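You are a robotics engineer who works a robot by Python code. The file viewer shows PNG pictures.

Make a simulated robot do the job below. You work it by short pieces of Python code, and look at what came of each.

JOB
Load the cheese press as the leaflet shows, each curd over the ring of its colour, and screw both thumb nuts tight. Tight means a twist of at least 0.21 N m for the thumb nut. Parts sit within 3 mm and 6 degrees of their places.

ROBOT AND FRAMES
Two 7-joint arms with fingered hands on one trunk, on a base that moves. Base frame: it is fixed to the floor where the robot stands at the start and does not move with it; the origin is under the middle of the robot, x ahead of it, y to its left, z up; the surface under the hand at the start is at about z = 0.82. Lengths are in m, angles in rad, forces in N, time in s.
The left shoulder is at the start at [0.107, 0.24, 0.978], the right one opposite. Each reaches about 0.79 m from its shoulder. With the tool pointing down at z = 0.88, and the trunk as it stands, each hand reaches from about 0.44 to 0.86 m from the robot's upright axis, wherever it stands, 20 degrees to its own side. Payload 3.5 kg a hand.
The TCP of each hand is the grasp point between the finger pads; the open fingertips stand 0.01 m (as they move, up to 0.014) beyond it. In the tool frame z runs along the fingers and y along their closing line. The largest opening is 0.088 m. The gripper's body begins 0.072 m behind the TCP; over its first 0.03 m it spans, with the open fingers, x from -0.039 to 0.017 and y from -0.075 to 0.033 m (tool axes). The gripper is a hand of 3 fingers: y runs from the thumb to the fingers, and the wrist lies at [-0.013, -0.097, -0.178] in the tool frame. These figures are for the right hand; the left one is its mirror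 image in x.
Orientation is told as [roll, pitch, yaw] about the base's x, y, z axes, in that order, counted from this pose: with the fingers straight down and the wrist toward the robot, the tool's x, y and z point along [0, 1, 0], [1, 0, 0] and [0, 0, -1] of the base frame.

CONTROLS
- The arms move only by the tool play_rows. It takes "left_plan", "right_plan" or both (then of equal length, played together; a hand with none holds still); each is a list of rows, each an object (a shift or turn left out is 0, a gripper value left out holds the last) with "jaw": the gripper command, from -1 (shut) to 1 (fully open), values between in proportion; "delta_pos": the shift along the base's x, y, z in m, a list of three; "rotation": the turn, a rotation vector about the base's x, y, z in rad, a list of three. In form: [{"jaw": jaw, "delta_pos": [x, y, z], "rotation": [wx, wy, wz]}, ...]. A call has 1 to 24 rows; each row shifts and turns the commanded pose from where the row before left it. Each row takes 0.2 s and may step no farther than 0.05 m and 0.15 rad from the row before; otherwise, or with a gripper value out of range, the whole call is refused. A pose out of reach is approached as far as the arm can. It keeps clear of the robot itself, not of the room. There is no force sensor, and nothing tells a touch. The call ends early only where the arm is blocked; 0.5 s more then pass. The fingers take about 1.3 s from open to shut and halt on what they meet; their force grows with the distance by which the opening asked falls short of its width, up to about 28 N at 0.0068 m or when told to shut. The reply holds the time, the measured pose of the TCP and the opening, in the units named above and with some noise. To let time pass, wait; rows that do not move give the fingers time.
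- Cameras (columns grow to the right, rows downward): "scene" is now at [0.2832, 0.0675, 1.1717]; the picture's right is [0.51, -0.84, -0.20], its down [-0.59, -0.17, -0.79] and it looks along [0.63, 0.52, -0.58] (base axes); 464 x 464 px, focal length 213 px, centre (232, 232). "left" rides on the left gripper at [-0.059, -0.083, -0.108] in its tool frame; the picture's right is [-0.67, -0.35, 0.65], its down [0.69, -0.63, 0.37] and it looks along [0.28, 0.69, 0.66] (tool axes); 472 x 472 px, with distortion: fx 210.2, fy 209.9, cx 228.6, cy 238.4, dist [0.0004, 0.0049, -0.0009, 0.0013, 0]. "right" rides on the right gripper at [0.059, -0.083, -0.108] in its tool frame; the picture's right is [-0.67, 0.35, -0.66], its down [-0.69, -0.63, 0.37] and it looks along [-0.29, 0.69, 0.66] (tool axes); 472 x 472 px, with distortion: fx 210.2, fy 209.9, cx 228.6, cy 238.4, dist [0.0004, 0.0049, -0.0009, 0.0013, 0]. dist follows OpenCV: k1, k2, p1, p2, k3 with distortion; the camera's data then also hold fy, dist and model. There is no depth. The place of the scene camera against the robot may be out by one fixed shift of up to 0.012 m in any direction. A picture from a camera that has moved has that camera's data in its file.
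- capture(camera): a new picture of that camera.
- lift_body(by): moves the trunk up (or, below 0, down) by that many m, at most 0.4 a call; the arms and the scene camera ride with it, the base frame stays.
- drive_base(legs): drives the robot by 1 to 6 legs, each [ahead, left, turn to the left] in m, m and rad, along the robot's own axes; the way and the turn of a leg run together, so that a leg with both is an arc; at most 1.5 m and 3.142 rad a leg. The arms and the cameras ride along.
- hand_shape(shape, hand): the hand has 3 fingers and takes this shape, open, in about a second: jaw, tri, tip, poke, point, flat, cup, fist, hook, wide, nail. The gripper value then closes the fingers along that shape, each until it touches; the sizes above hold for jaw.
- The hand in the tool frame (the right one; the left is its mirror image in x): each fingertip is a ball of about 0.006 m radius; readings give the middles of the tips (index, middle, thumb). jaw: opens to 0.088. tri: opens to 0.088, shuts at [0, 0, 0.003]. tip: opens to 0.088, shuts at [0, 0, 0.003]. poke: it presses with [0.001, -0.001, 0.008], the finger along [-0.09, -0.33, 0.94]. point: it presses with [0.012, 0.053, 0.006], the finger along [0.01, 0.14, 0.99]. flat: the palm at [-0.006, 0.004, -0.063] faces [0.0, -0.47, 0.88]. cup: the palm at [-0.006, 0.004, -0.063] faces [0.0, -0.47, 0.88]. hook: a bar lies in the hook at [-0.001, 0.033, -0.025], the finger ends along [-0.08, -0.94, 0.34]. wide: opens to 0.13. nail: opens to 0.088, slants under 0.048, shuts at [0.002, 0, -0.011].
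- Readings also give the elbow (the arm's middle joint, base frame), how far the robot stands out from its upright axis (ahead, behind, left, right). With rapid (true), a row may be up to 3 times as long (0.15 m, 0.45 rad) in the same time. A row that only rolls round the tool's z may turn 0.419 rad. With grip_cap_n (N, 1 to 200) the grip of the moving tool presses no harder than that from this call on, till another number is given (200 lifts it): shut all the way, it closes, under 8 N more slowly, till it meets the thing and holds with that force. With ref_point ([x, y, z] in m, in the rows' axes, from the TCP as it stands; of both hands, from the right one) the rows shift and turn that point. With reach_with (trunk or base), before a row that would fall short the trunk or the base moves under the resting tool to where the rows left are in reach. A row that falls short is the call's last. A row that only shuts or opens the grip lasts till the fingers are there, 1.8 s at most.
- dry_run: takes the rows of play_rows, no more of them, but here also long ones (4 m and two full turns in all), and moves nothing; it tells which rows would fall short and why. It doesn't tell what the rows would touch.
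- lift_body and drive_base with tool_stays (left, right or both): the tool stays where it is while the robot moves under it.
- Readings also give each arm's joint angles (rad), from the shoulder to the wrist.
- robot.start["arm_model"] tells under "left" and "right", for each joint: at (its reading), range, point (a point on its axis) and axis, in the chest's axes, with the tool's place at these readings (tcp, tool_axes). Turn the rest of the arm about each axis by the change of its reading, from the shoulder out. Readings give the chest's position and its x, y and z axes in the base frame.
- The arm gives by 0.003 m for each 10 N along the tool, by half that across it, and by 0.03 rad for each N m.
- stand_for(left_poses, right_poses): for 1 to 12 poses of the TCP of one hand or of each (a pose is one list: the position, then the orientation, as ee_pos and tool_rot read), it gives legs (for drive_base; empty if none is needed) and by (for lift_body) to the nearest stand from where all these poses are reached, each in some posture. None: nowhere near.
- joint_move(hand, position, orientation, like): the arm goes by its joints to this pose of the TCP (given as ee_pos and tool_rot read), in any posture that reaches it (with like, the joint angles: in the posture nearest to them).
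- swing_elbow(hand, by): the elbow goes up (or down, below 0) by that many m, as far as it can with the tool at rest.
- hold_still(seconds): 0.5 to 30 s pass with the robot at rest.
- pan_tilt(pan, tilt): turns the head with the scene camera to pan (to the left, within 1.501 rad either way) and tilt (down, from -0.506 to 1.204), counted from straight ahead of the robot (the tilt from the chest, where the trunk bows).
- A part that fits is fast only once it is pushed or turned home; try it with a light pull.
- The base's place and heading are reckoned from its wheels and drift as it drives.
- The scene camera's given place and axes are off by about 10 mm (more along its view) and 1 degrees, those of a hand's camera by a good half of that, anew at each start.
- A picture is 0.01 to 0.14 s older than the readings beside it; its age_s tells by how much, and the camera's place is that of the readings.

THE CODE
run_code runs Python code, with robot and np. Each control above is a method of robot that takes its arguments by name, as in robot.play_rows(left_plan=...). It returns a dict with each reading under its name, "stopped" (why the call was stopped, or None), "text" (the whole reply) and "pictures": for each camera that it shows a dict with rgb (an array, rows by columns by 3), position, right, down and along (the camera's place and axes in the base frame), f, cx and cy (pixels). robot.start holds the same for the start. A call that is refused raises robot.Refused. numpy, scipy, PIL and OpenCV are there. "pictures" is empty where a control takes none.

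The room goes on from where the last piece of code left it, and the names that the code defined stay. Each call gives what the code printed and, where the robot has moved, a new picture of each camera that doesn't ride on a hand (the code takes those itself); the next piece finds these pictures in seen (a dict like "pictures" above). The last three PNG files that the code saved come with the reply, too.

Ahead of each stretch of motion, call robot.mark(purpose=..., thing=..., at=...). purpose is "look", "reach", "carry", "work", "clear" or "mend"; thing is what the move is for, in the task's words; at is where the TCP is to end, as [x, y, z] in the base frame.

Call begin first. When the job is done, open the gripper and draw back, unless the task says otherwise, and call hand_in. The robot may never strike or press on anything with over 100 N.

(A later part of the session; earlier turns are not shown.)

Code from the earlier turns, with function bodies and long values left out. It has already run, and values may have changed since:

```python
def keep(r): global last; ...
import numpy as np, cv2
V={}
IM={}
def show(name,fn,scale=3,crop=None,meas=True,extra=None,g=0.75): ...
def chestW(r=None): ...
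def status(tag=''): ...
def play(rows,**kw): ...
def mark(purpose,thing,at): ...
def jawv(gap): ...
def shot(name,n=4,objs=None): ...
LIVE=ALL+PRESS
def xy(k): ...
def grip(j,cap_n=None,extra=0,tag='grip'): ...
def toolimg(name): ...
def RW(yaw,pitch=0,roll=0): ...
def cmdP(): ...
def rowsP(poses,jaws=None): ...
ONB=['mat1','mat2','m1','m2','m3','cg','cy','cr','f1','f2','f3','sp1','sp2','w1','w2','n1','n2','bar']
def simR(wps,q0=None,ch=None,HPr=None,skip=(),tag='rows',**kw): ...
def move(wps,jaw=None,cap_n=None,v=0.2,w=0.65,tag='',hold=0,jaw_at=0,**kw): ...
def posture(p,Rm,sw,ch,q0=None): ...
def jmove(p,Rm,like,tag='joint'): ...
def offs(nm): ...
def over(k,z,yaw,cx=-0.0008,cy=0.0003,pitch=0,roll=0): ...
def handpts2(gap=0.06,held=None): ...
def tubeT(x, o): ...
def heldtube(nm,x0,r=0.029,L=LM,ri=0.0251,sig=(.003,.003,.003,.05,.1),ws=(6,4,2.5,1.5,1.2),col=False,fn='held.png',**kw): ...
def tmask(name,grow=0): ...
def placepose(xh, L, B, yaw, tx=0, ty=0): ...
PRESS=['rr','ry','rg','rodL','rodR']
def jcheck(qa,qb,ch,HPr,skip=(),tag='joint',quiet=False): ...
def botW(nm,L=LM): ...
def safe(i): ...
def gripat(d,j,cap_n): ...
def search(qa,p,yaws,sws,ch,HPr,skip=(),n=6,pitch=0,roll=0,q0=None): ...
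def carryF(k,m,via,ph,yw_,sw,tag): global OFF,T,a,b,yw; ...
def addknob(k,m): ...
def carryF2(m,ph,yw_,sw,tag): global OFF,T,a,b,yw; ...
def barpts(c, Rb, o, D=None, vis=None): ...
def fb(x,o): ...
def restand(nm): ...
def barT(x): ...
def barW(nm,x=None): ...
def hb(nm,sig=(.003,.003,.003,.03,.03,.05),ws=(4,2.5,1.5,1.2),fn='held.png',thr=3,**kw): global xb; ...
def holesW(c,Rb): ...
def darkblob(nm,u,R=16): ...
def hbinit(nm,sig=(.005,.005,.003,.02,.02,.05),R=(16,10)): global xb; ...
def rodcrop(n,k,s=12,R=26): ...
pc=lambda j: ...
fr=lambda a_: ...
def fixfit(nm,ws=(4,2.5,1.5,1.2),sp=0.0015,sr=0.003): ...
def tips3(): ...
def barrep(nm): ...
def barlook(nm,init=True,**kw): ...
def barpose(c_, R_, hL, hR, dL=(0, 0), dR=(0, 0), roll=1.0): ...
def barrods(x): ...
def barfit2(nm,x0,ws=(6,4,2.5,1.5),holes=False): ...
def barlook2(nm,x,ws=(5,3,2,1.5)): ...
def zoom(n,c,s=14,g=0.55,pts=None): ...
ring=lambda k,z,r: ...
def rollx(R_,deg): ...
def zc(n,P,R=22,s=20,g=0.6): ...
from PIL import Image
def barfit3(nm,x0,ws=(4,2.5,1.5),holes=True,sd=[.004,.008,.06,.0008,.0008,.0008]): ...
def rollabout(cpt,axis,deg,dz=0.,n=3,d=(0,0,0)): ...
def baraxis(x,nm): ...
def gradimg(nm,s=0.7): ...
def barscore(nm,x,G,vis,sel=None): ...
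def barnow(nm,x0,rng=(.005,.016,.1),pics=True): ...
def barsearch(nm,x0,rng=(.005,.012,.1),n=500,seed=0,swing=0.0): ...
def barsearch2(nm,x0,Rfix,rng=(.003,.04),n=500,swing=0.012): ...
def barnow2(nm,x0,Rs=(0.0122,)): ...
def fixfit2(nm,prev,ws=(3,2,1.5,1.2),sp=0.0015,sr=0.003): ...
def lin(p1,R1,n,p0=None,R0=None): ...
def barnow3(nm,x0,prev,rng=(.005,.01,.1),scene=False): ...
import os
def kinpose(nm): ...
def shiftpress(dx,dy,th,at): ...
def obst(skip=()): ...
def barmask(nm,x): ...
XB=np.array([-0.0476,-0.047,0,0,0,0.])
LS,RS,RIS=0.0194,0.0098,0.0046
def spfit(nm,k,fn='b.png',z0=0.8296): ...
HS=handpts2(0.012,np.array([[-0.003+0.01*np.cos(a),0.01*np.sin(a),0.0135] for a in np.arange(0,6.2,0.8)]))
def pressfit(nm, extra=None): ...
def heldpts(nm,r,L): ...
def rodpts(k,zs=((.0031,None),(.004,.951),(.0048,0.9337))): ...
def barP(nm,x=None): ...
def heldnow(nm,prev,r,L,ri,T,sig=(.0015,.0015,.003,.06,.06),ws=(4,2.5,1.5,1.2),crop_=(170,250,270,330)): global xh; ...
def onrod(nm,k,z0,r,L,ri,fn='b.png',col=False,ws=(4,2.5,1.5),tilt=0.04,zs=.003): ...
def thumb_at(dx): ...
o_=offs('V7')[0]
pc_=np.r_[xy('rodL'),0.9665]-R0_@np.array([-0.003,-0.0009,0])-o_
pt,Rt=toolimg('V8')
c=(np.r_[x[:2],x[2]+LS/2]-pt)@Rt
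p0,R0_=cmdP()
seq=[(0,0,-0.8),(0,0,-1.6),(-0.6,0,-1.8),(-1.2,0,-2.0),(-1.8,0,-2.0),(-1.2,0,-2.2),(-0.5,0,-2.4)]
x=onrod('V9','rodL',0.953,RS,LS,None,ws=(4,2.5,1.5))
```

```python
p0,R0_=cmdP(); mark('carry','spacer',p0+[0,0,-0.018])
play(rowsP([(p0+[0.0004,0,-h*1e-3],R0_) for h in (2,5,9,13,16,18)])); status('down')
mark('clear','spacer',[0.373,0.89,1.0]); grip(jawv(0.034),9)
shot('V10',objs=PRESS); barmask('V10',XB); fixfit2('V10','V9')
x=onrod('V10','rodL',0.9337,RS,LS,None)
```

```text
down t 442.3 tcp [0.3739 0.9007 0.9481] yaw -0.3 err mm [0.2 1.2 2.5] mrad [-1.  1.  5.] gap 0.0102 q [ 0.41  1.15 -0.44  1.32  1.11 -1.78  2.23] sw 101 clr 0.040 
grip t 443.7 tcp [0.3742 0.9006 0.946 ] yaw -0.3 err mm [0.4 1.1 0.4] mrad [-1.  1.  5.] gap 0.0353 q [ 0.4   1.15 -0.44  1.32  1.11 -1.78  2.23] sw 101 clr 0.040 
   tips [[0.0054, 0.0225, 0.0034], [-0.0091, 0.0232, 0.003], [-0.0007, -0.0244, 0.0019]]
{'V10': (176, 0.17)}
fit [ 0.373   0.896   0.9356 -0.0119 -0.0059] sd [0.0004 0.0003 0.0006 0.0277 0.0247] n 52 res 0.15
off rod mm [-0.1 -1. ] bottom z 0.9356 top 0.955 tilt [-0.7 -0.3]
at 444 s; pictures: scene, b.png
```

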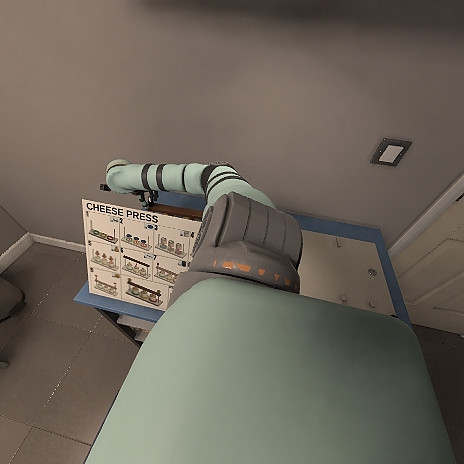

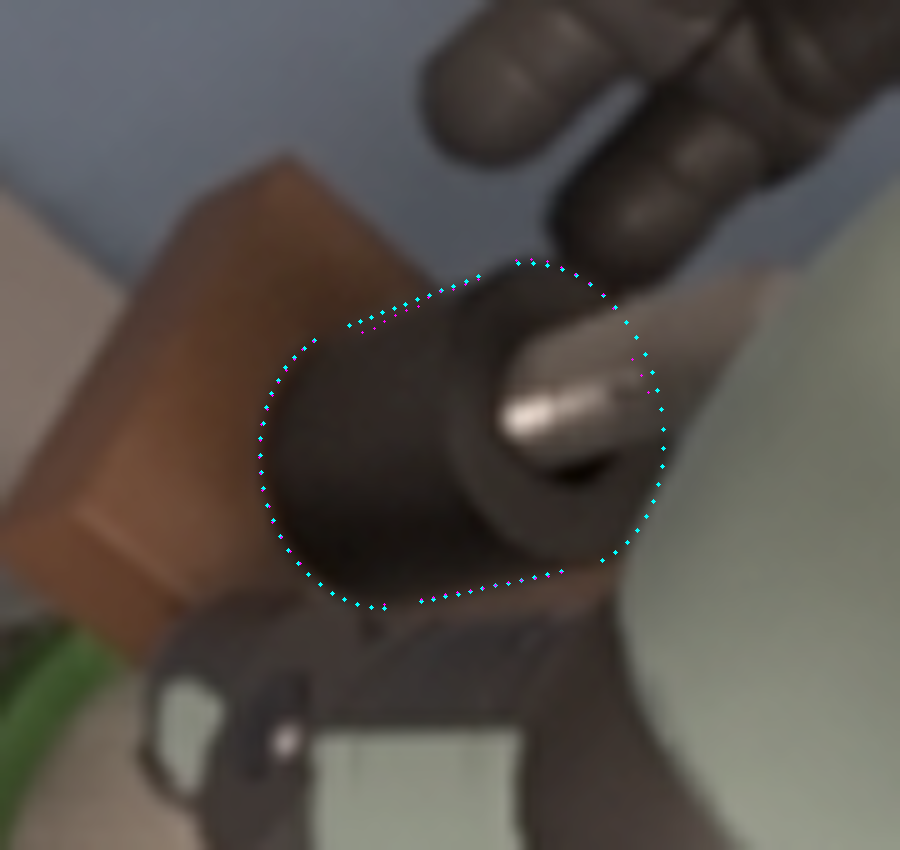

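```python
ch=chestW(); HO=handpts2(0.036)
p0,R0_=cmdP(); way=[(p0+[0,0,0.05],R0_),(np.array([0.378,0.86,1.015]),RW(0,3,0)),(np.array([0.385,0.68,1.03]),RW(-12,5,0),0.25)]
qa=simR(way,HPr=HO,skip=('bar','rodL'))
Q0S=[-0.76,0.02,1.39,1.8,0.82,-1.36,0.92]
out=search(qa,np.r_[xy('sp2'),0.89],range(-110,-39,10),range(130,181,10),ch,HO,n=8,q0=Q0S)
```

```text
rows leaf 0.048 obj 0.065 (end 0.065) margin 0.27 j1 sw 101>79 [-0.88  1.46  0.57  1.93  1.5  -1.75  2.44]
   -110 130 5.85 {'leaf': 0.11, 'obj': 0.034, 'wall': 0.095, 'tilt': 20.509, 'dev': 0.207, 'dq': 1.584, 'len': 0.856, 'mg': 0.276} [-0.78 -0.13  1.7   1.54  0.71 -1.89  2.07]
   -110 140 5.42 {'leaf': 0.11, 'obj': 0.034, 'wall': 0.077, 'tilt': 24.756, 'dev': 0.233, 'dq': 1.557, 'len': 0.908, 'mg': 0.303} [-0.65 -0.1   1.88  1.54  0.6  -1.9   1.94]
   -100 150 4.52 {'leaf': 0.11, 'obj': 0.034, 'wall': 0.061, 'tilt': 30.114, 'dev': 0.262, 'dq': 1.553, 'len': 0.971, 'mg': 0.307} [-0.52 -0.09  2.09  1.58  0.46 -1.75  1.57]
   -110 150 4.49 {'leaf': 0.11, 'obj': 0.034, 'wall': 0.061, 'tilt': 29.289, 'dev': 0.263, 'dq': 1.51, 'len': 0.97, 'mg': 0.35} [-0.54 -0.05  2.05  1.53  0.47 -1.88  1.81]
   -100 140 4.34 {'leaf': 0.11, 'obj': 0.034, 'wall': 0.076, 'tilt': 25.714, 'dev': 0.232, 'dq': 1.605, 'len': 0.908, 'mg': 0.255} [-0.63 -0.15  1.91  1.58  0.57 -1.76  1.71]
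   -100 130 4.16 {'leaf': 0.11, 'obj': 0.034, 'wall': 0.094, 'tilt': 21.492, 'dev': 0.205, 'dq': 1.636, 'len': 0.855, 'mg': 0.224} [-0.76 -0.18  1.72  1.59  0.66 -1.74  1.84]
   -90 150 3.97 {'leaf': 0.11, 'obj': 0.034, 'wall': 0.061, 'tilt': 30.806, 'dev': 0.26, 'dq': 1.589, 'len': 0.973, 'mg': 0.271} [-0.5  -0.13  2.13  1.61  0.48 -1.63  1.34]
   -80 150 3.07 {'leaf': 0.11, 'obj': 0.034, 'wall': 0.062, 'tilt': 31.207, 'dev': 0.258, 'dq': 1.617, 'len': 0.974, 'mg': 0.243} [-0.49 -0.16  2.17  1.63  0.53 -1.52  1.1 ]
at 444 s; pictures: none, as the robot has not moved
```

```python
tg=np.r_[xy('sp2'),0.885]
for wp,yw,sw in (([0.30,0.25,0.95],-70,135),([0.27,0.2,0.93],-80,140),([0.25,0.15,0.92],-90,135),([0.27,0.2,0.93],-80,150)):
    qb,ok=posture(np.array(wp),RW(yw),sw,ch,Q0S); print(wp,yw,sw,ok); i=jcheck(qa,qb,ch,HO)
    for y2 in (-80,-100):
        simR([(tg,RW(y2)),(tg-[0,0,0.042],RW(y2))],q0=qb,HPr=HO,skip=('sp2',))
```

```text
[0.3, 0.25, 0.95] -70 135 True
joint leaf 0.110 obj 0.064 wall 0.145 tilt 14 len 0.50 dev 0.097 dq 1.48 zmin 0.950 zmax 1.043 margin 0.38 [-0.71 -0.03  1.39  2.07  0.85 -2.18  2.04]
rows leaf 0.187 obj 0.119 (end 0.142) margin 0.13 j2 sw 132>112 [-0.92 -0.25  1.42  1.5   0.62 -1.24  1.54]
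rows leaf 0.186 obj 0.122 (end 0.122) margin 0.21 j2 sw 132>113 [-0.9  -0.15  1.4   1.45  0.67 -1.54  1.98]
[0.27, 0.2, 0.93] -80 140 True
joint leaf 0.110 obj 0.065 wall 0.126 tilt 19 len 0.61 dev 0.137 dq 1.56 zmin 0.930 zmax 1.060 margin 0.30 [-0.62 -0.1   1.57  1.99  0.73 -2.1   1.94]
rows leaf 0.218 obj 0.119 (end 0.142) margin 0.13 j2 sw 136>112 [-0.92 -0.25  1.42  1.5   0.62 -1.24  1.54]
rows leaf 0.214 obj 0.121 (end 0.122) margin 0.25 j2 sw 137>137 [-0.61 -0.14  1.86  1.45  0.46 -1.58  1.7 ]
[0.25, 0.15, 0.92] -90 135 True
joint leaf 0.110 obj 0.065 wall 0.119 tilt 18 len 0.67 dev 0.151 dq 1.56 zmin 0.920 zmax 1.054 margin 0.30 [-0.7  -0.1   1.58  1.86  0.76 -2.06  2.04]
rows leaf 0.228 obj 0.116 (end 0.142) margin 0.13 j2 sw 131>112 [-0.92 -0.25  1.42  1.5   0.62 -1.24  1.54]
rows leaf 0.222 obj 0.117 (end 0.122) margin 0.25 j2 sw 132>136 [-0.63 -0.14  1.83  1.45  0.48 -1.58  1.72]
[0.27, 0.2, 0.93] -80 150 True
joint leaf 0.110 obj 0.065 wall 0.110 tilt 24 len 0.67 dev 0.166 dq 1.55 zmin 0.930 zmax 1.092 margin 0.31 [-0.47 -0.09  1.74  1.99  0.62 -2.09  1.78]
rows leaf 0.197 obj 0.119 (end 0.142) margin 0.25 j2 sw 146>149 [-0.45 -0.15  2.15  1.49  0.43 -1.33  1.05]
rows leaf 0.198 obj 0.121 (end 0.122) margin 0.25 j2 sw 147>137 [-0.61 -0.14  1.86  1.45  0.46 -1.58  1.7 ]
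at 444 s; pictures: none, as the robot has not moved
```

```python
mark('clear','spacer',way[1][0]); move(way,v=0.16,tag='along')
mark('reach','spacer',np.r_[xy('sp2'),0.843])
ch=chestW(); qa=np.array(last['right_joint angles']); wp=np.array([0.24,0.14,0.92])
qb,ok=posture(wp,RW(-100),138,ch,Q0S); i=jcheck(qa,qb,ch,HO); assert ok; safe(i)
jmove(wp,RW(-100),qb)
OFF=np.zeros(3); pg,Rg=over('sp2',0.880,-105,cx=-0.002,cy=-0.0005)
move([(pg+[0,0,0.012],Rg),(pg,Rg,0.05)],v=0.16,tag='above')
shot('V11',objs=ONB); c=spfit('V11','sp2'); show('V11','a.png',2)
```

```text
along t 445.8 tcp [0.3876 0.6792 1.0284] yaw -11.8 err mm [ 2.6 -0.8 -1.6] mrad [ 4. -3. -4.] gap 0.0356 q [-0.85  1.42  0.57  1.93  1.49 -1.78  2.42] sw 82 clr 0.112 
joint leaf 0.112 obj 0.062 wall 0.117 tilt 19 len 0.69 dev 0.157 dq 1.49 zmin 0.920 zmax 1.055 margin 0.33 [-0.67 -0.07  1.64  1.82  0.8  -2.21  2.21]
joint t 448.3 tcp [0.2385 0.1388 0.9212] yaw -99.7 err mm [-1.5 -1.2  1.2] mrad [ 2.  4. -5.] gap 0.0356 q [-0.5  -0.04  1.85  1.8   0.62 -2.17  1.99] sw 149 clr 0.195 
above t 450.7 tcp [0.1754 0.0459 0.8825] yaw -105.2 err mm [0.9 1.  2.5] mrad [-0.  3.  4.] gap 0.0356 q [-0.47 -0.03  2.14  1.53  0.38 -1.78  1.62] sw 154 clr 0.196 
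fit [0.1721 0.0449 0.8298] sd [0.0004 0.0003 0.0008] n 103 res 0.1
centre in tool mm [-5.1  1.1 41.9]
at 451 s; pictures: scene, b.png, a.png
```

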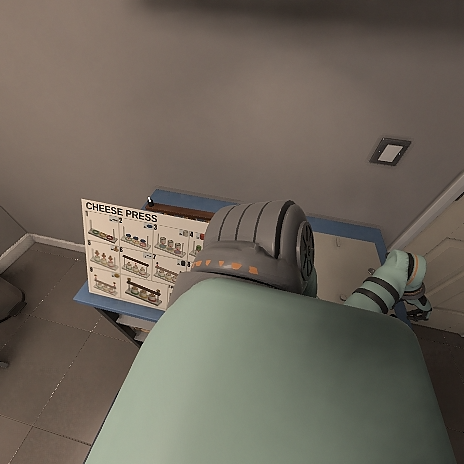

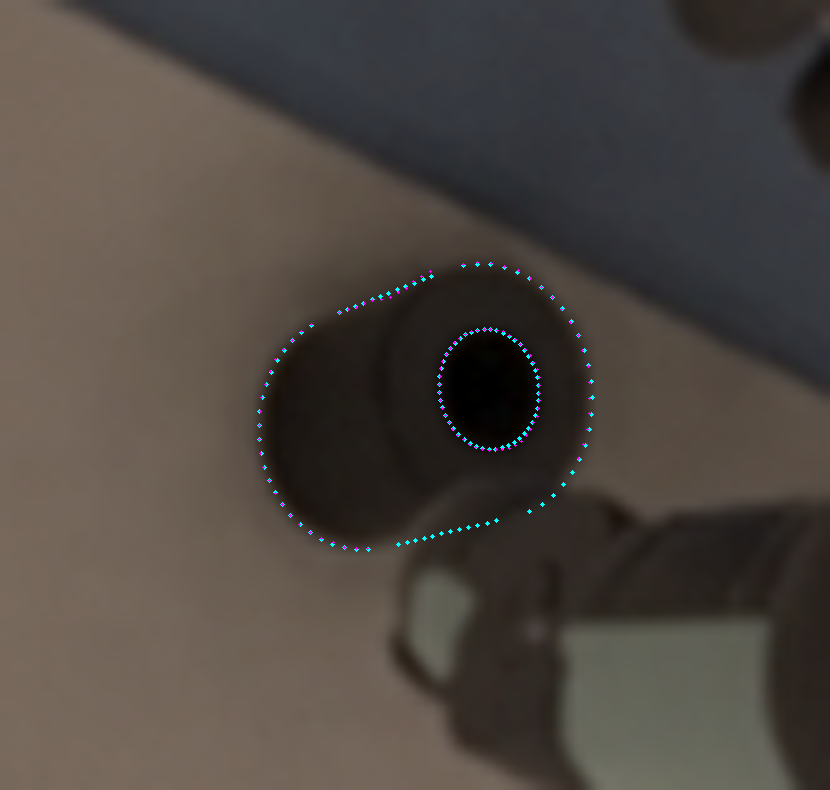

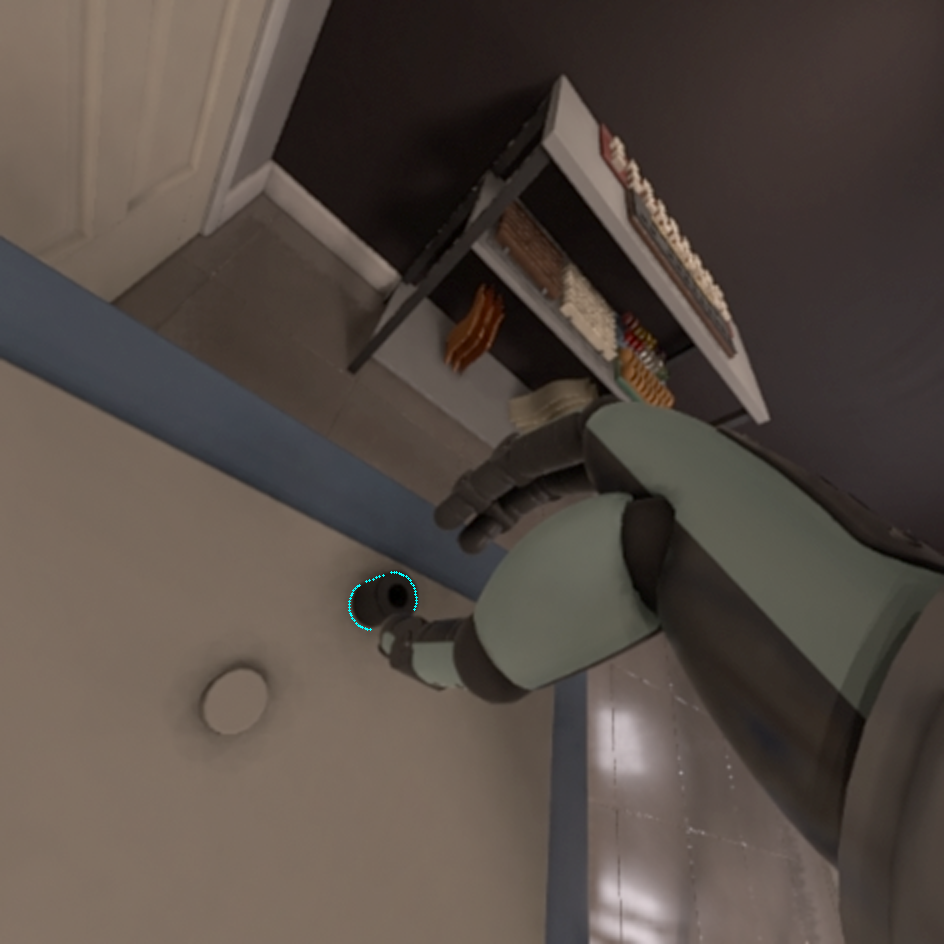

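```python
V['sp2_x'],V['sp2_y']=0.1721,0.0449
p0,R0_=cmdP(); d=R0_@(c-[-0.0025,-0.0008,0.0045])
play(rowsP([(p0+d*[1,1,0.2],R0_),(p0+d*[1,1,0.5],R0_),(p0+d*[1,1,0.8],R0_),(p0+d,R0_)])); status('round')
shot('V12',objs=ONB); c=spfit('V12','sp2')
```

```text
round t 452.0 tcp [0.1714 0.045  0.8436] yaw -105.2 err mm [-0.1  1.4  1. ] mrad [1. 2. 4.] gap 0.0356 q [-0.44 -0.03  2.15  1.42  0.28 -1.62  1.59] sw 155 clr 0.191 
fit [0.1714 0.046  0.8295] sd [0.0005 0.0004 0.0007] n 108 res 0.18
centre in tool mm [-1.9 -0.4  3.5]
at 452 s; pictures: scene, b.png
```

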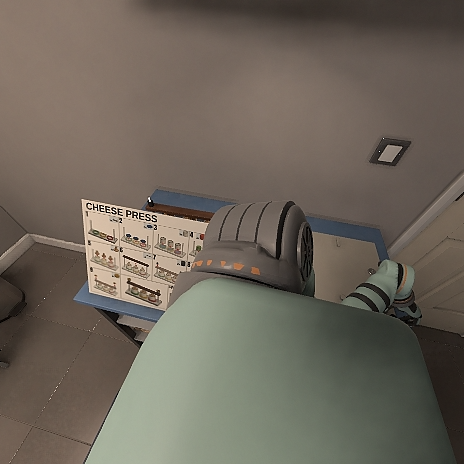

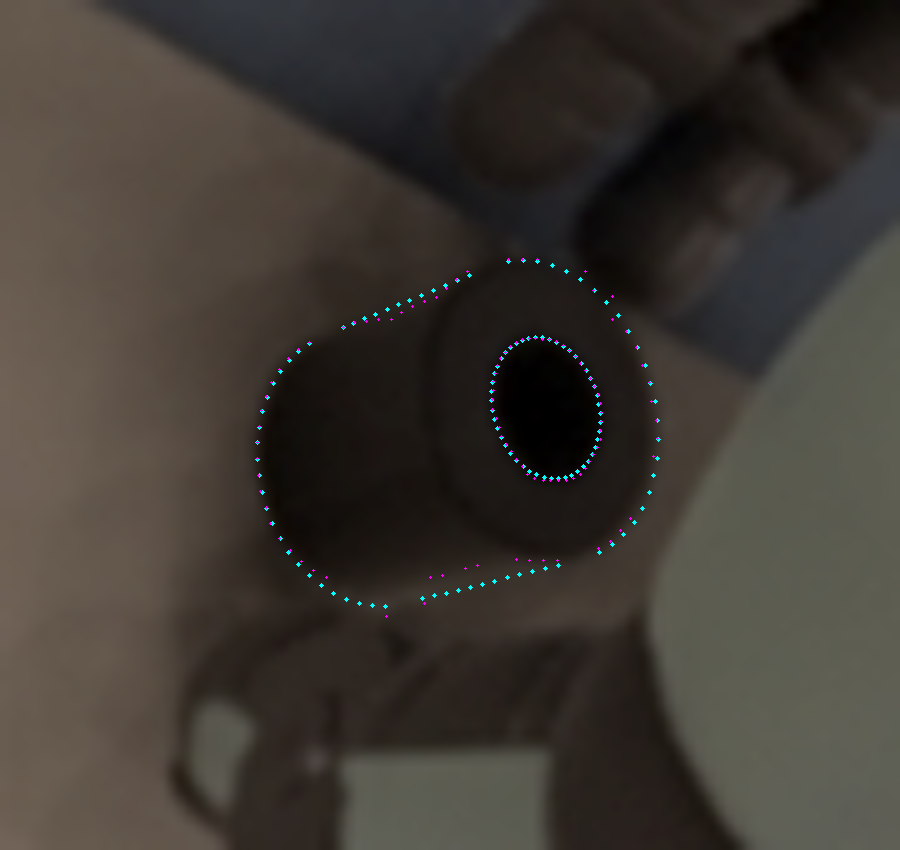

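```python
grip(-1,5)
p0,R0_=cmdP(); mark('carry','spacer',np.r_[xy('rodR'),0.95])
ONB.remove('sp2'); LIVE.remove('sp2')
move([(p0+[0,0,0.012],R0_,0.04),(p0+[0.005,0.005,0.04],R0_,0.1),(np.array([0.25,0.16,0.93]),RW(-95))],v=0.2,tag='lifted')
shot('V13',objs=ONB); tmask('V13')
xh=heldtube('V13',np.array([-0.003,-0.0008,0.004,0,0]),r=RS,L=LS,ri=RIS,sig=(.002,.002,.0008,.1,.1),ws=(4,2.5,1.5,1.2),fn='b.png')
ch=chestW(); qa=np.array(last['right_joint angles']); T=np.r_[xy('rodR'),V['tip_z']]
out=search(qa,T+[0.002,0,0.06],range(-60,11,10),range(80,131,10),ch,HS,n=12)
```

```text
grip t 453.5 tcp [0.1717 0.0444 0.8437] yaw -105.2 err mm [0.2 0.8 1.1] mrad [1. 2. 4.] gap 0.0126 q [-0.44 -0.03  2.15  1.41  0.28 -1.62  1.59] sw 155 clr 0.191 
   tips [[0.0053, 0.0099, 0.0039], [-0.0088, 0.0126, 0.0032], [-0.0001, -0.0161, 0.0033]]
lifted t 455.7 tcp [0.2503 0.1599 0.9306] yaw -94.9 err mm [ 0.3 -0.1  0.6] mrad [-1.  2. -2.] gap 0.0126 q [-0.21  0.09  2.15  1.87  0.3  -2.07  1.58] sw 172 clr 0.114 
fit [-0.0031 -0.0005  0.0037  0.0255  0.042 ] sd [0.0004 0.0006 0.0007 0.0238 0.0164] n 124 res 0.22
  tool mm [-3.1 -0.5  3.7] tilt [1.5 2.4]
   0 130 8.74 {'leaf': 0.057, 'obj': 0.045, 'wall': 0.14, 'tilt': 15.614, 'dev': 0.147, 'dq': 1.305, 'len': 0.604, 'mg': 0.343} [-0.52  0.7   0.84  2.17  1.18 -2.23  1.86]
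   -10 130 8.73 {'leaf': 0.051, 'obj': 0.045, 'wall': 0.145, 'tilt': 15.725, 'dev': 0.14, 'dq': 1.348, 'len': 0.595, 'mg': 0.364} [-0.48  0.73  0.8   2.15  1.27 -2.43  2.15]
   10 130 8.70 {'leaf': 0.065, 'obj': 0.045, 'wall': 0.135, 'tilt': 15.407, 'dev': 0.152, 'dq': 1.261, 'len': 0.61, 'mg': 0.336} [-0.56  0.67  0.89  2.18  1.16 -2.05  1.58]
   -20 120 8.54 {'leaf': 0.067, 'obj': 0.045, 'wall': 0.139, 'tilt': 20.067, 'dev': 0.154, 'dq': 1.431, 'len': 0.623, 'mg': 0.32} [-0.55  0.88  0.72  2.11  1.46 -2.54  2.55]
   -10 120 8.24 {'leaf': 0.07, 'obj': 0.045, 'wall': 0.134, 'tilt': 19.944, 'dev': 0.164, 'dq': 1.389, 'len': 0.636, 'mg': 0.37} [-0.6   0.84  0.76  2.14  1.3  -2.32  2.22]
   0 120 8.03 {'leaf': 0.074, 'obj': 0.045, 'wall': 0.129, 'tilt': 19.926, 'dev': 0.172, 'dq': 1.347, 'len': 0.646, 'mg': 0.348} [-0.64  0.8   0.8   2.16  1.21 -2.12  1.94]
   10 120 7.88 {'leaf': 0.076, 'obj': 0.045, 'wall': 0.125, 'tilt': 19.764, 'dev': 0.177, 'dq': 1.305, 'len': 0.652, 'mg': 0.342} [-0.68  0.77  0.85  2.17  1.17 -1.94  1.66]
   -20 110 7.69 {'leaf': 0.086, 'obj': 0.045, 'wall': 0.128, 'tilt': 24.36, 'dev': 0.18, 'dq': 1.46, 'len': 0.673, 'mg': 0.41} [-0.66  0.99  0.69  2.1   1.47 -2.39  2.58]
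   -10 110 7.40 {'leaf': 0.086, 'obj': 0.045, 'wall': 0.124, 'tilt': 24.37, 'dev': 0.19, 'dq': 1.418, 'len': 0.685, 'mg': 0.376} [-0.71  0.95  0.73  2.14  1.33 -2.19  2.28]
   0 110 7.17 {'leaf': 0.084, 'obj': 0.045, 'wall': 0.12, 'tilt': 24.431, 'dev': 0.198, 'dq': 1.377, 'len': 0.695, 'mg': 0.354} [-0.76  0.91  0.77  2.16  1.23 -1.99  2.01]
   10 110 7.02 {'leaf': 0.076, 'obj': 0.045, 'wall': 0.116, 'tilt': 24.318, 'dev': 0.204, 'dq': 1.337, 'len': 0.701, 'mg': 0.347} [-0.8   0.87  0.81  2.17  1.18 -1.81  1.74]
   -20 100 6.81 {'leaf': 0.096, 'obj': 0.045, 'wall': 0.116, 'tilt': 28.771, 'dev': 0.208, 'dq': 1.475, 'len': 0.729, 'mg': 0.369} [-0.78  1.11  0.68  2.1   1.47 -2.23  2.6 ]
at 456 s; pictures: scene, b.png
```

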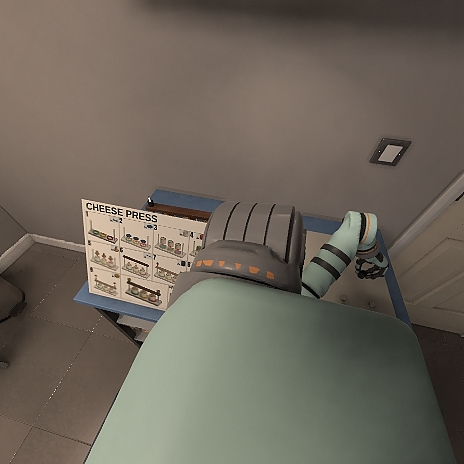

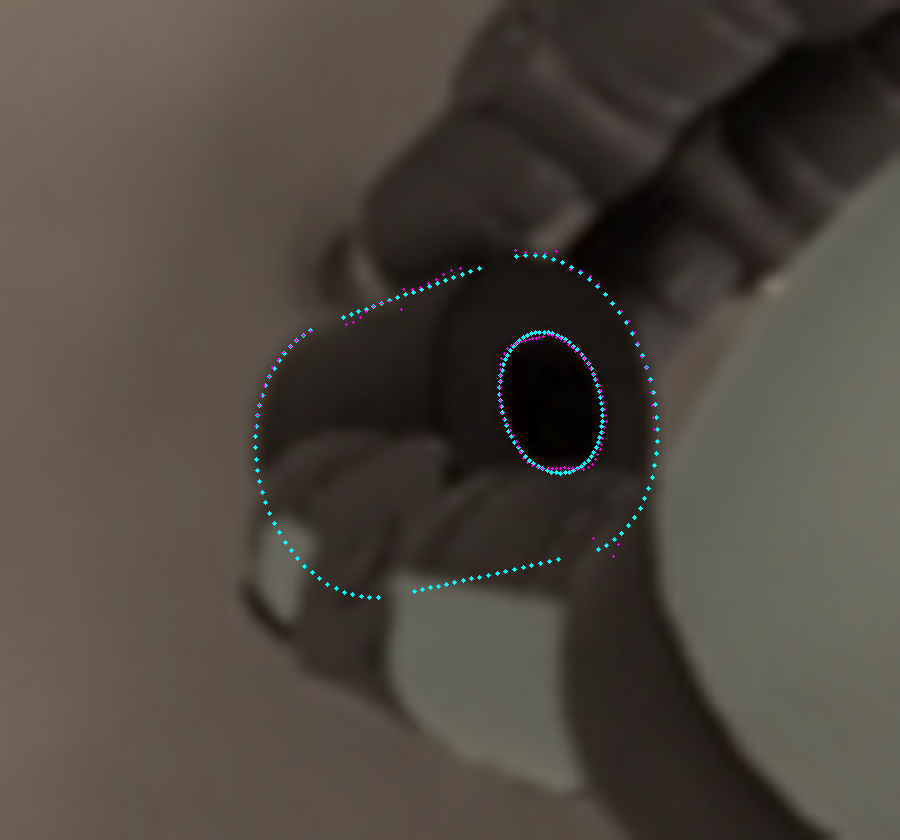

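```python
xh[3:]*=0.4
pp,Rp=placepose(xh,LS,T+[0,0,0.012],5)
wp=pp+[0,0,0.036]; qb,ok=posture(wp,Rp,123,ch); i=jcheck(qa,qb,ch,HS); assert ok; safe(i)
simR([(pp,Rp),(pp-[0,0,0.055],Rp)],q0=qb,HPr=HS,skip=('rodR','bar'))
```

```text
joint leaf 0.070 obj 0.047 wall 0.131 tilt 18 len 0.64 dev 0.167 dq 1.33 zmin 0.929 zmax 1.089 margin 0.33 [-0.61  0.76  0.82  2.18  1.18 -2.09  1.8 ]
rows leaf 0.018 obj 0.045 (end 0.045) margin 0.35 j4 sw 122>121 [-0.6   0.64  0.62  2.05  0.83 -1.77  1.67]
at 456 s; pictures: none, as the robot has not moved
```

```python
for w1,y1 in (([0.31,0.28,0.97],-75),([0.34,0.34,1.0],-60)):
    q1=simR([(np.array(w1),RW(y1))],HPr=HS)
    for sw in (100,106):
        qb,ok=posture(wp,Rp,sw,ch); i=jcheck(q1,qb,ch,HS)
        simR([(pp,Rp),(pp-[0,0,0.055],Rp)],q0=qb,HPr=HS,skip=('rodR','bar'))
```

```text
rows leaf 0.056 obj 0.141 (end 0.144) margin 0.41 j4 sw 172>179 [-0.04  0.13  1.94  2.11  0.31 -2.23  1.47]
joint leaf 0.056 obj 0.047 wall 0.130 tilt 28 len 0.60 dev 0.192 dq 1.18 zmin 0.970 zmax 1.158 margin 0.26 [-0.89  1.02  0.76  2.16  1.21 -1.81  1.97]
rows leaf 0.037 obj 0.045 (end 0.045) margin 0.28 j1 sw 99>99 [-0.78  0.92  0.48  2.04  0.9  -1.61  1.92]
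joint leaf 0.056 obj 0.047 wall 0.133 tilt 26 len 0.56 dev 0.177 dq 1.17 zmin 0.970 zmax 1.142 margin 0.33 [-0.82  0.95  0.77  2.17  1.21 -1.89  1.93]
rows leaf 0.031 obj 0.045 (end 0.045) margin 0.35 j1 sw 105>105 [-0.73  0.84  0.52  2.04  0.88 -1.66  1.85]
rows leaf 0.033 obj 0.141 (end 0.150) margin 0.33 j4 sw 172>-178 [ 0.01  0.19  1.82  2.18  0.38 -2.32  1.35]
joint leaf 0.033 obj 0.047 wall 0.138 tilt 27 len 0.51 dev 0.172 dq 1.06 zmin 1.000 zmax 1.159 margin 0.26 [-0.89  1.02  0.76  2.16  1.21 -1.81  1.97]
rows leaf 0.037 obj 0.045 (end 0.045) margin 0.28 j1 sw 99>99 [-0.78  0.92  0.48  2.04  0.9  -1.61  1.92]
joint leaf 0.033 obj 0.047 wall 0.141 tilt 24 len 0.48 dev 0.158 dq 1.05 zmin 1.000 zmax 1.144 margin 0.33 [-0.82  0.95  0.77  2.17  1.21 -1.89  1.93]
rows leaf 0.031 obj 0.045 (end 0.045) margin 0.35 j1 sw 105>105 [-0.73  0.84  0.52  2.04  0.88 -1.66  1.85]
at 456 s; pictures: none, as the robot has not moved
```

```python
w1=np.array([0.36,0.42,1.01]); q1,ok=posture(w1,RW(-35),122,ch); i=jcheck(qa,q1,ch,HS); assert ok; safe(i)
qb,ok=posture(wp,Rp,101,ch); i=jcheck(q1,qb,ch,HS); safe(i)
jmove(w1,RW(-35),q1); i=jcheck(last['right_joint angles'],qb,ch,HS); safe(i); jmove(wp,Rp,qb)
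move([(pp,Rp,0.05)],tag='hover')
shot('V14',objs=PRESS); pressfit('V14',heldpts('V14',RS,LS)); print(offs('V14'),[round(float(V.get(f'iV14_{i}',0))*1000,1) for i in range(6)])
show('V14','a.png',2)
tmask('V14'); xh=heldtube('V14',xh,r=RS,L=LS,ri=RIS,sig=(.001,.001,.0005,.04,.04),ws=(3,2,1.5,1.2),fn='b.png')
b,a=botW('V14',LS); print('bottom - tip',((b-T)*1000).round(1),a.round(3))
Image.fromarray(zoom('V14',(135,270,235,345),10,0.6,pts=np.vstack([rodpts('rodR'),barP('V14')]))).save('c.png')
```

```text
joint leaf 0.105 obj 0.134 wall 0.197 tilt 15 len 0.41 dev 0.114 dq 1.10 zmin 0.929 zmax 1.051 margin 0.27 [-0.86  0.39  1.05  2.25  1.17 -2.25  2.16]
joint leaf 0.077 obj 0.046 wall 0.195 tilt 1 len 0.21 dev 0.016 dq 0.62 zmin 1.010 zmax 1.037 margin 0.27 [-0.88  1.    0.76  2.17  1.21 -1.82  1.96]
joint t 457.7 tcp [0.3609 0.4206 1.0106] yaw -34.9 err mm [0.9 0.6 0.6] mrad [-1.  2. -1.] gap 0.0126 q [-0.85  0.37  1.06  2.24  1.15 -2.24  2.13] sw 121 clr 0.106 
joint leaf 0.077 obj 0.046 wall 0.194 tilt 2 len 0.21 dev 0.017 dq 0.63 zmin 1.009 zmax 1.037 margin 0.27 [-0.88  1.    0.76  2.17  1.21 -1.82  1.96]
joint t 459.7 tcp [0.3789 0.619  1.037 ] yaw 4.9 err mm [ 1.  -0.   0.4] mrad [-4.  4.  2.] gap 0.0125 q [-0.88  0.98  0.78  2.17  1.2  -1.83  1.95] sw 101 clr 0.077 
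hover t 461.1 tcp [0.3787 0.6204 0.9994] yaw 4.9 err mm [ 0.9  1.3 -1.2] mrad [-4.  4.  2.] gap 0.0125 q [-0.83  0.94  0.66  2.13  1.07 -1.74  1.92] sw 101 clr 0.059 
{'V14': (105, 0.34)}
(array([ 0.0026,  0.0001, -0.0002]), array([ 0.0047, -0.0038, -0.0034])) [1.0, 0.8, 1.6, 0.5, 1.5, -0.8]
fit [-0.003   0.0001  0.0035  0.0355  0.0441] sd [0.0002 0.0004 0.0004 0.0197 0.0144] n 116 res 0.16
  tool mm [-3.   0.1  3.5] tilt [2.  2.5]
bottom - tip [ 3.   0.5 12. ] [ 0.024 -0.03   0.999]
at 461 s; pictures: scene, a.png, b.png, c.png
```

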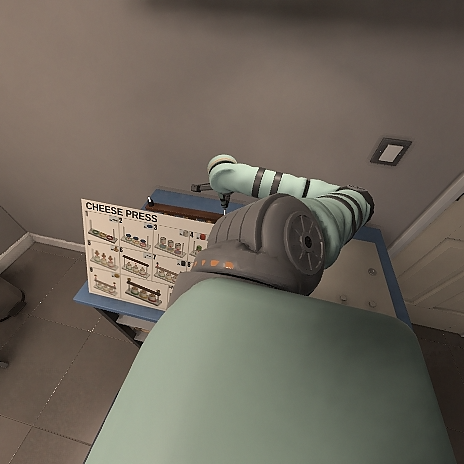

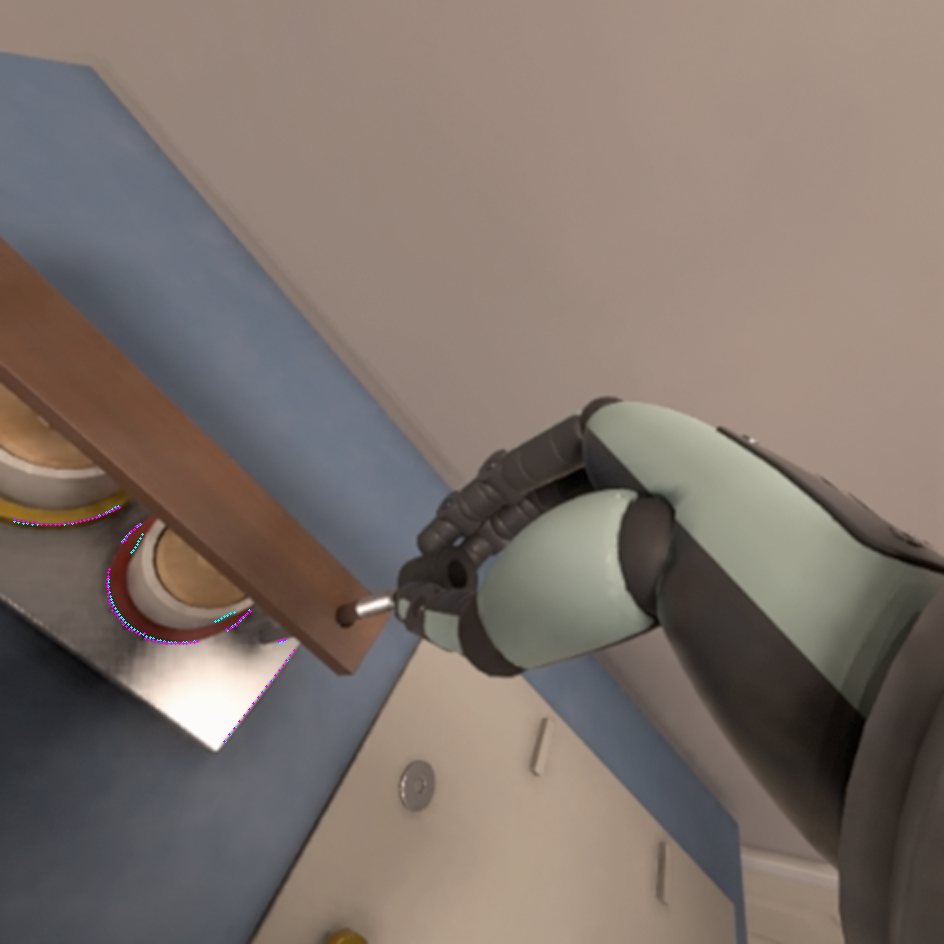

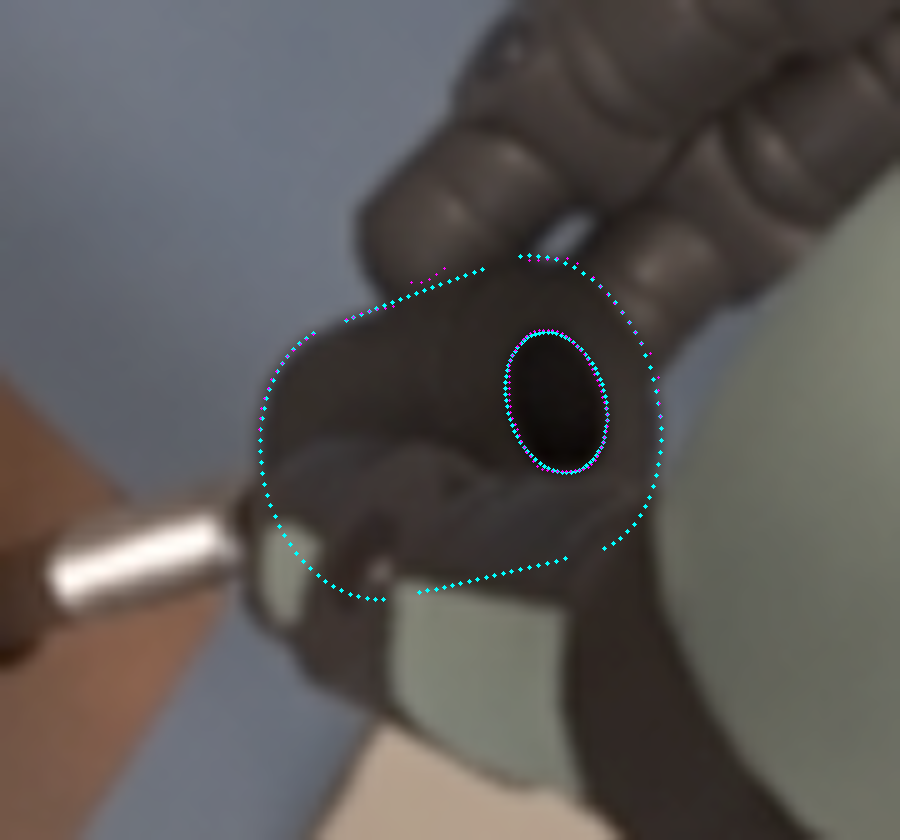

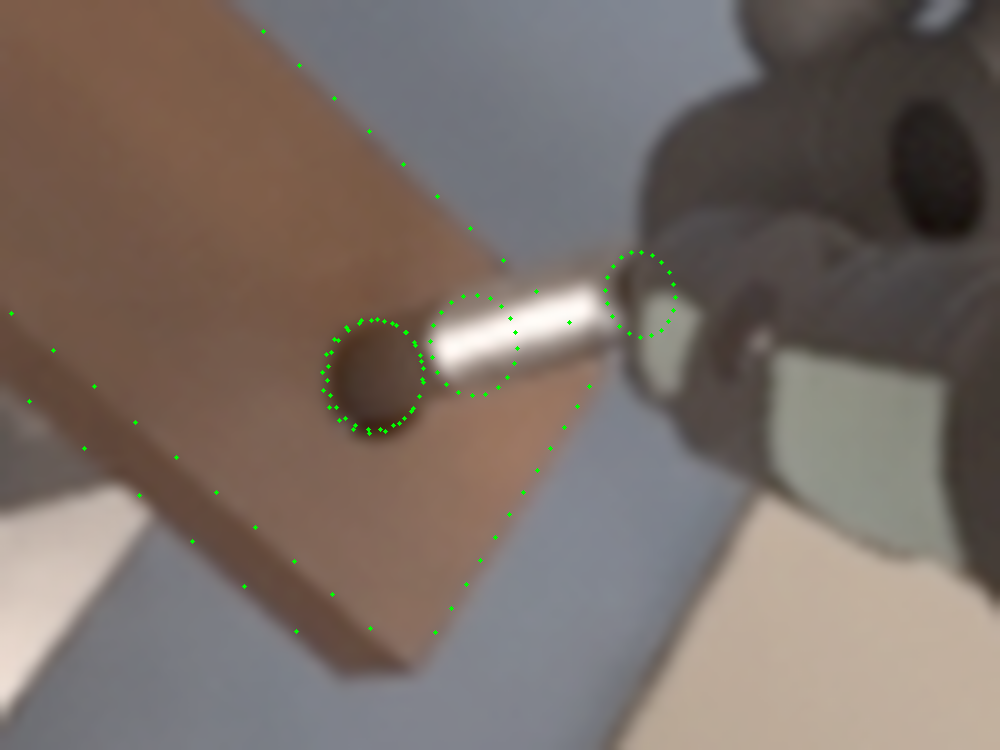

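```python
def aim(nm,b,L,T,h,yaw,frac=1.0,d=(0,0)):
    # commanded pose that puts the held part upright with its bottom h over T, given the picture's offset
    p0,R0_=cmdP(); aT=tubeT(xh,0); O=b-(p0+R0_@(xh[:3]-aT*L/2)); xx=xh.copy(); xx[3:]*=frac
    _,Rm=placepose(xx,L,T,yaw); return T+[d[0],d[1],h]-Rm@(xh[:3]-aT*L/2)-O,Rm
p1,R1=aim('V14',b,LS,T,0.006,5,0.85,(-0.0003,0))
p0,R0_=cmdP()
play(rowsP([(p1+[0,0,0.005],R1),(p1+[0,0,0.002],R1),(p1,R1)])); status('hover')
b=heldnow('V15','V14',RS,LS,RIS,T,sig=(.001,.001,.0005,.03,.03))
Image.fromarray(zoom('V15',(135,270,235,345),10,0.6,pts=np.vstack([rodpts('rodR'),barP('V15')]))).save('c.png')
```

```text
hover t 461.9 tcp [0.3764 0.6182 0.9944] yaw 5.1 err mm [ 2.1 -0.6 -0.1] mrad [-1. -0. -1.] gap 0.0125 q [-0.83  0.94  0.63  2.14  1.04 -1.77  1.94] sw 101 clr 0.051 
{'V15': (113, 0.17)}
fit [-0.003   0.0001  0.0035  0.0396  0.0446] sd [0.0002 0.0004 0.0004 0.0179 0.0137] n 118 res 0.16
  tool mm [-3.   0.1  3.5] tilt [2.3 2.6]
bottom - tip [-0.5 -1.   7.1] [ 0.007 -0.005  1.   ] offs [ 2.5 -0.9  0.8] tips [[0.0058, 0.0103, 0.0025], [-0.0089, 0.0122, 0.0032], [0.0009, -0.0136, 0.0022]]
at 462 s; pictures: scene, b.png, c.png
```

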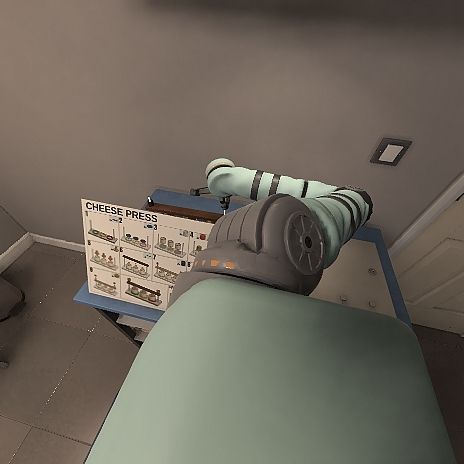

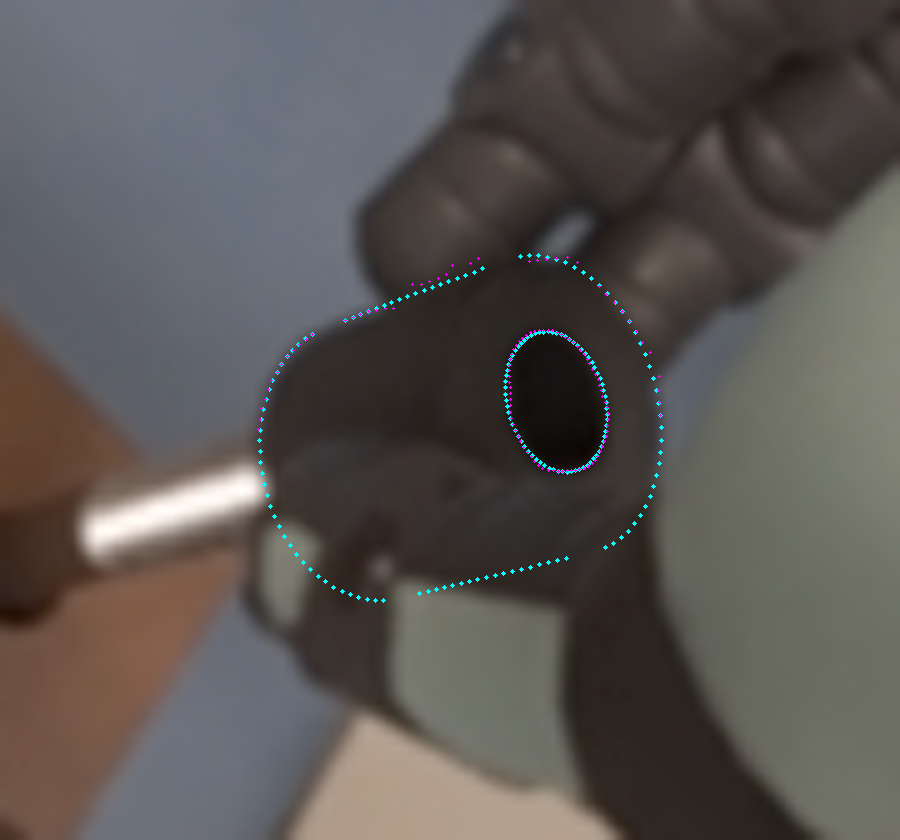

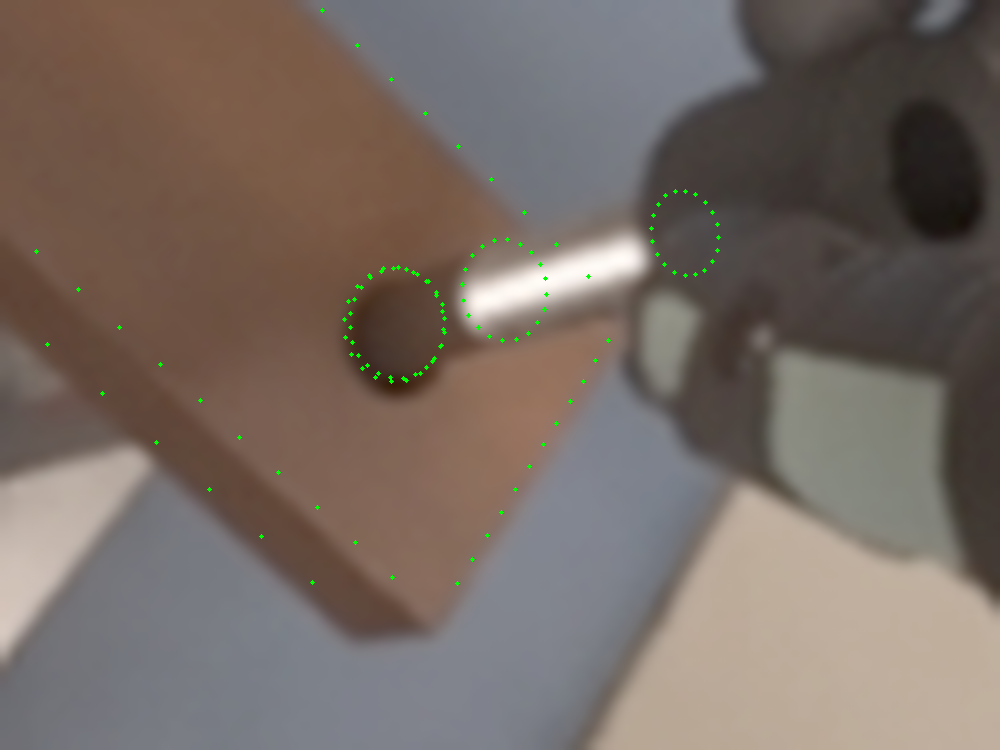

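```python
p0,R0_=cmdP(); d=np.array([-0.0002,0.0007,0])
play(rowsP([(p0+d+[0,0,-h*1e-3],R0_) for h in (2,4,6,8,10,12)])); status('on')
b=heldnow('V16','V15',RS,LS,RIS,T)
```

```text
on t 463.4 tcp [0.3745 0.6188 0.984 ] yaw 5.1 err mm [ 0.4 -0.7  1.5] mrad [-1. -0. -1.] gap 0.0125 q [-0.81  0.93  0.59  2.13  1.   -1.74  1.94] sw 101 clr 0.047 
{'V16': (126, 0.17)}
fit [-0.0028 -0.0002  0.0031  0.0444  0.0446] sd [0.0005 0.0008 0.001  0.0213 0.0157] n 118 res 0.14
  tool mm [-2.8 -0.2  3.1] tilt [2.5 2.6]
bottom - tip [-2.2 -0.2 -3.7] [ 0.013 -0.006  1.   ] offs [ 1.4 -0.9  1.6] tips [[0.0058, 0.0103, 0.0025], [-0.0089, 0.0122, 0.0032], [0.0009, -0.0136, 0.0022]]
at 463 s; pictures: scene, b.png
```

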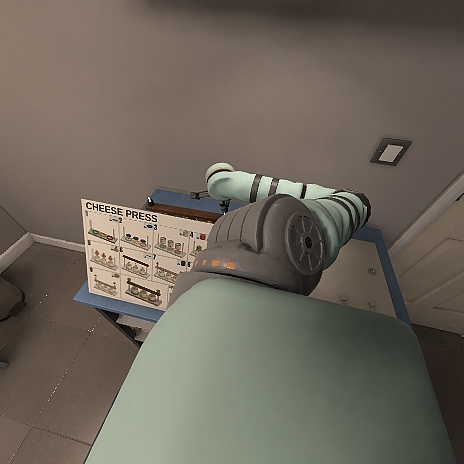

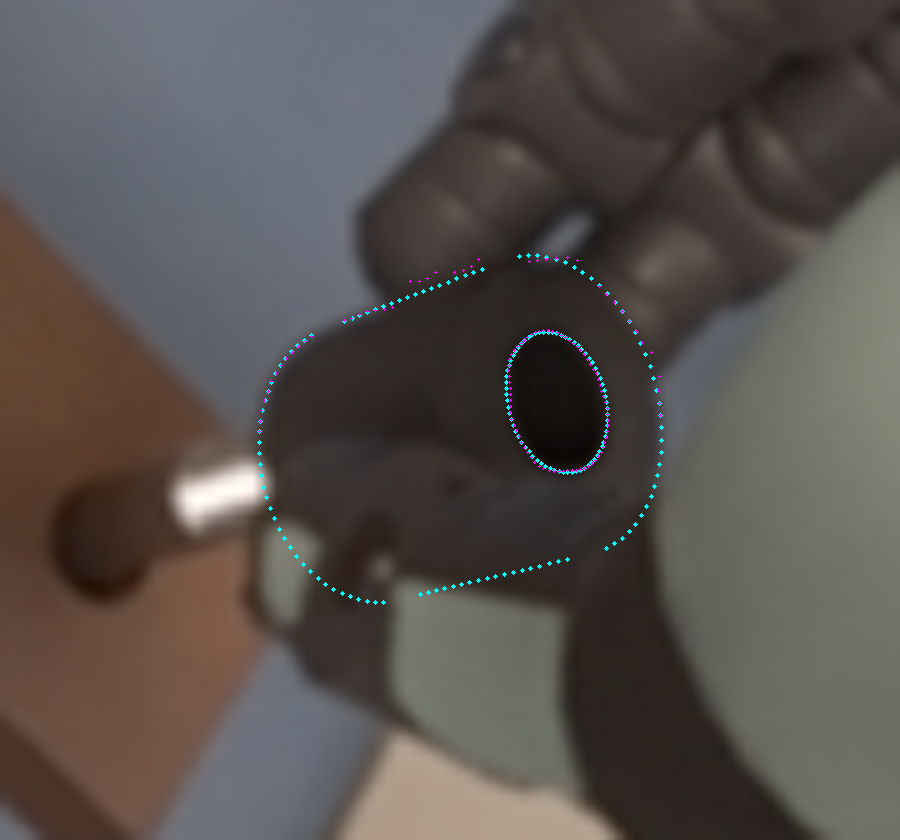

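```python
p0,R0_=cmdP(); d=np.array([0.0012,0.0,0])
play(rowsP([(p0+d*min(1,h/4)+[0,0,-h*1e-3],R0_) for h in (2,6,11,15,17.5,19.5,21.5)])); status('on')
b=heldnow('V17','V16',RS,LS,None,T)
```

```text
on t 465.2 tcp [0.3752 0.6202 0.9612] yaw 5.0 err mm [-0.1  0.7  0.2] mrad [ 0. -1.  1.] gap 0.0127 q [-0.78  0.9   0.53  2.09  0.92 -1.69  1.92] sw 101 clr 0.039 
{'V17': (148, 0.18)}
fit [-0.0026 -0.0005  0.0029  0.0418  0.0083] sd [0.0005 0.0009 0.0011 0.0425 0.0294] n 46 res 0.13
  tool mm [-2.6 -0.5  2.9] tilt [2.4 0.5]
bottom - tip [ -1.2   0.1 -26. ] [0.007 0.029 1.   ] offs [ 1.4 -0.6  0.6] tips [[0.0048, 0.0084, 0.0037], [-0.0089, 0.0122, 0.0032], [0.0009, -0.0136, 0.0022]]
at 465 s; pictures: scene, b.png
```

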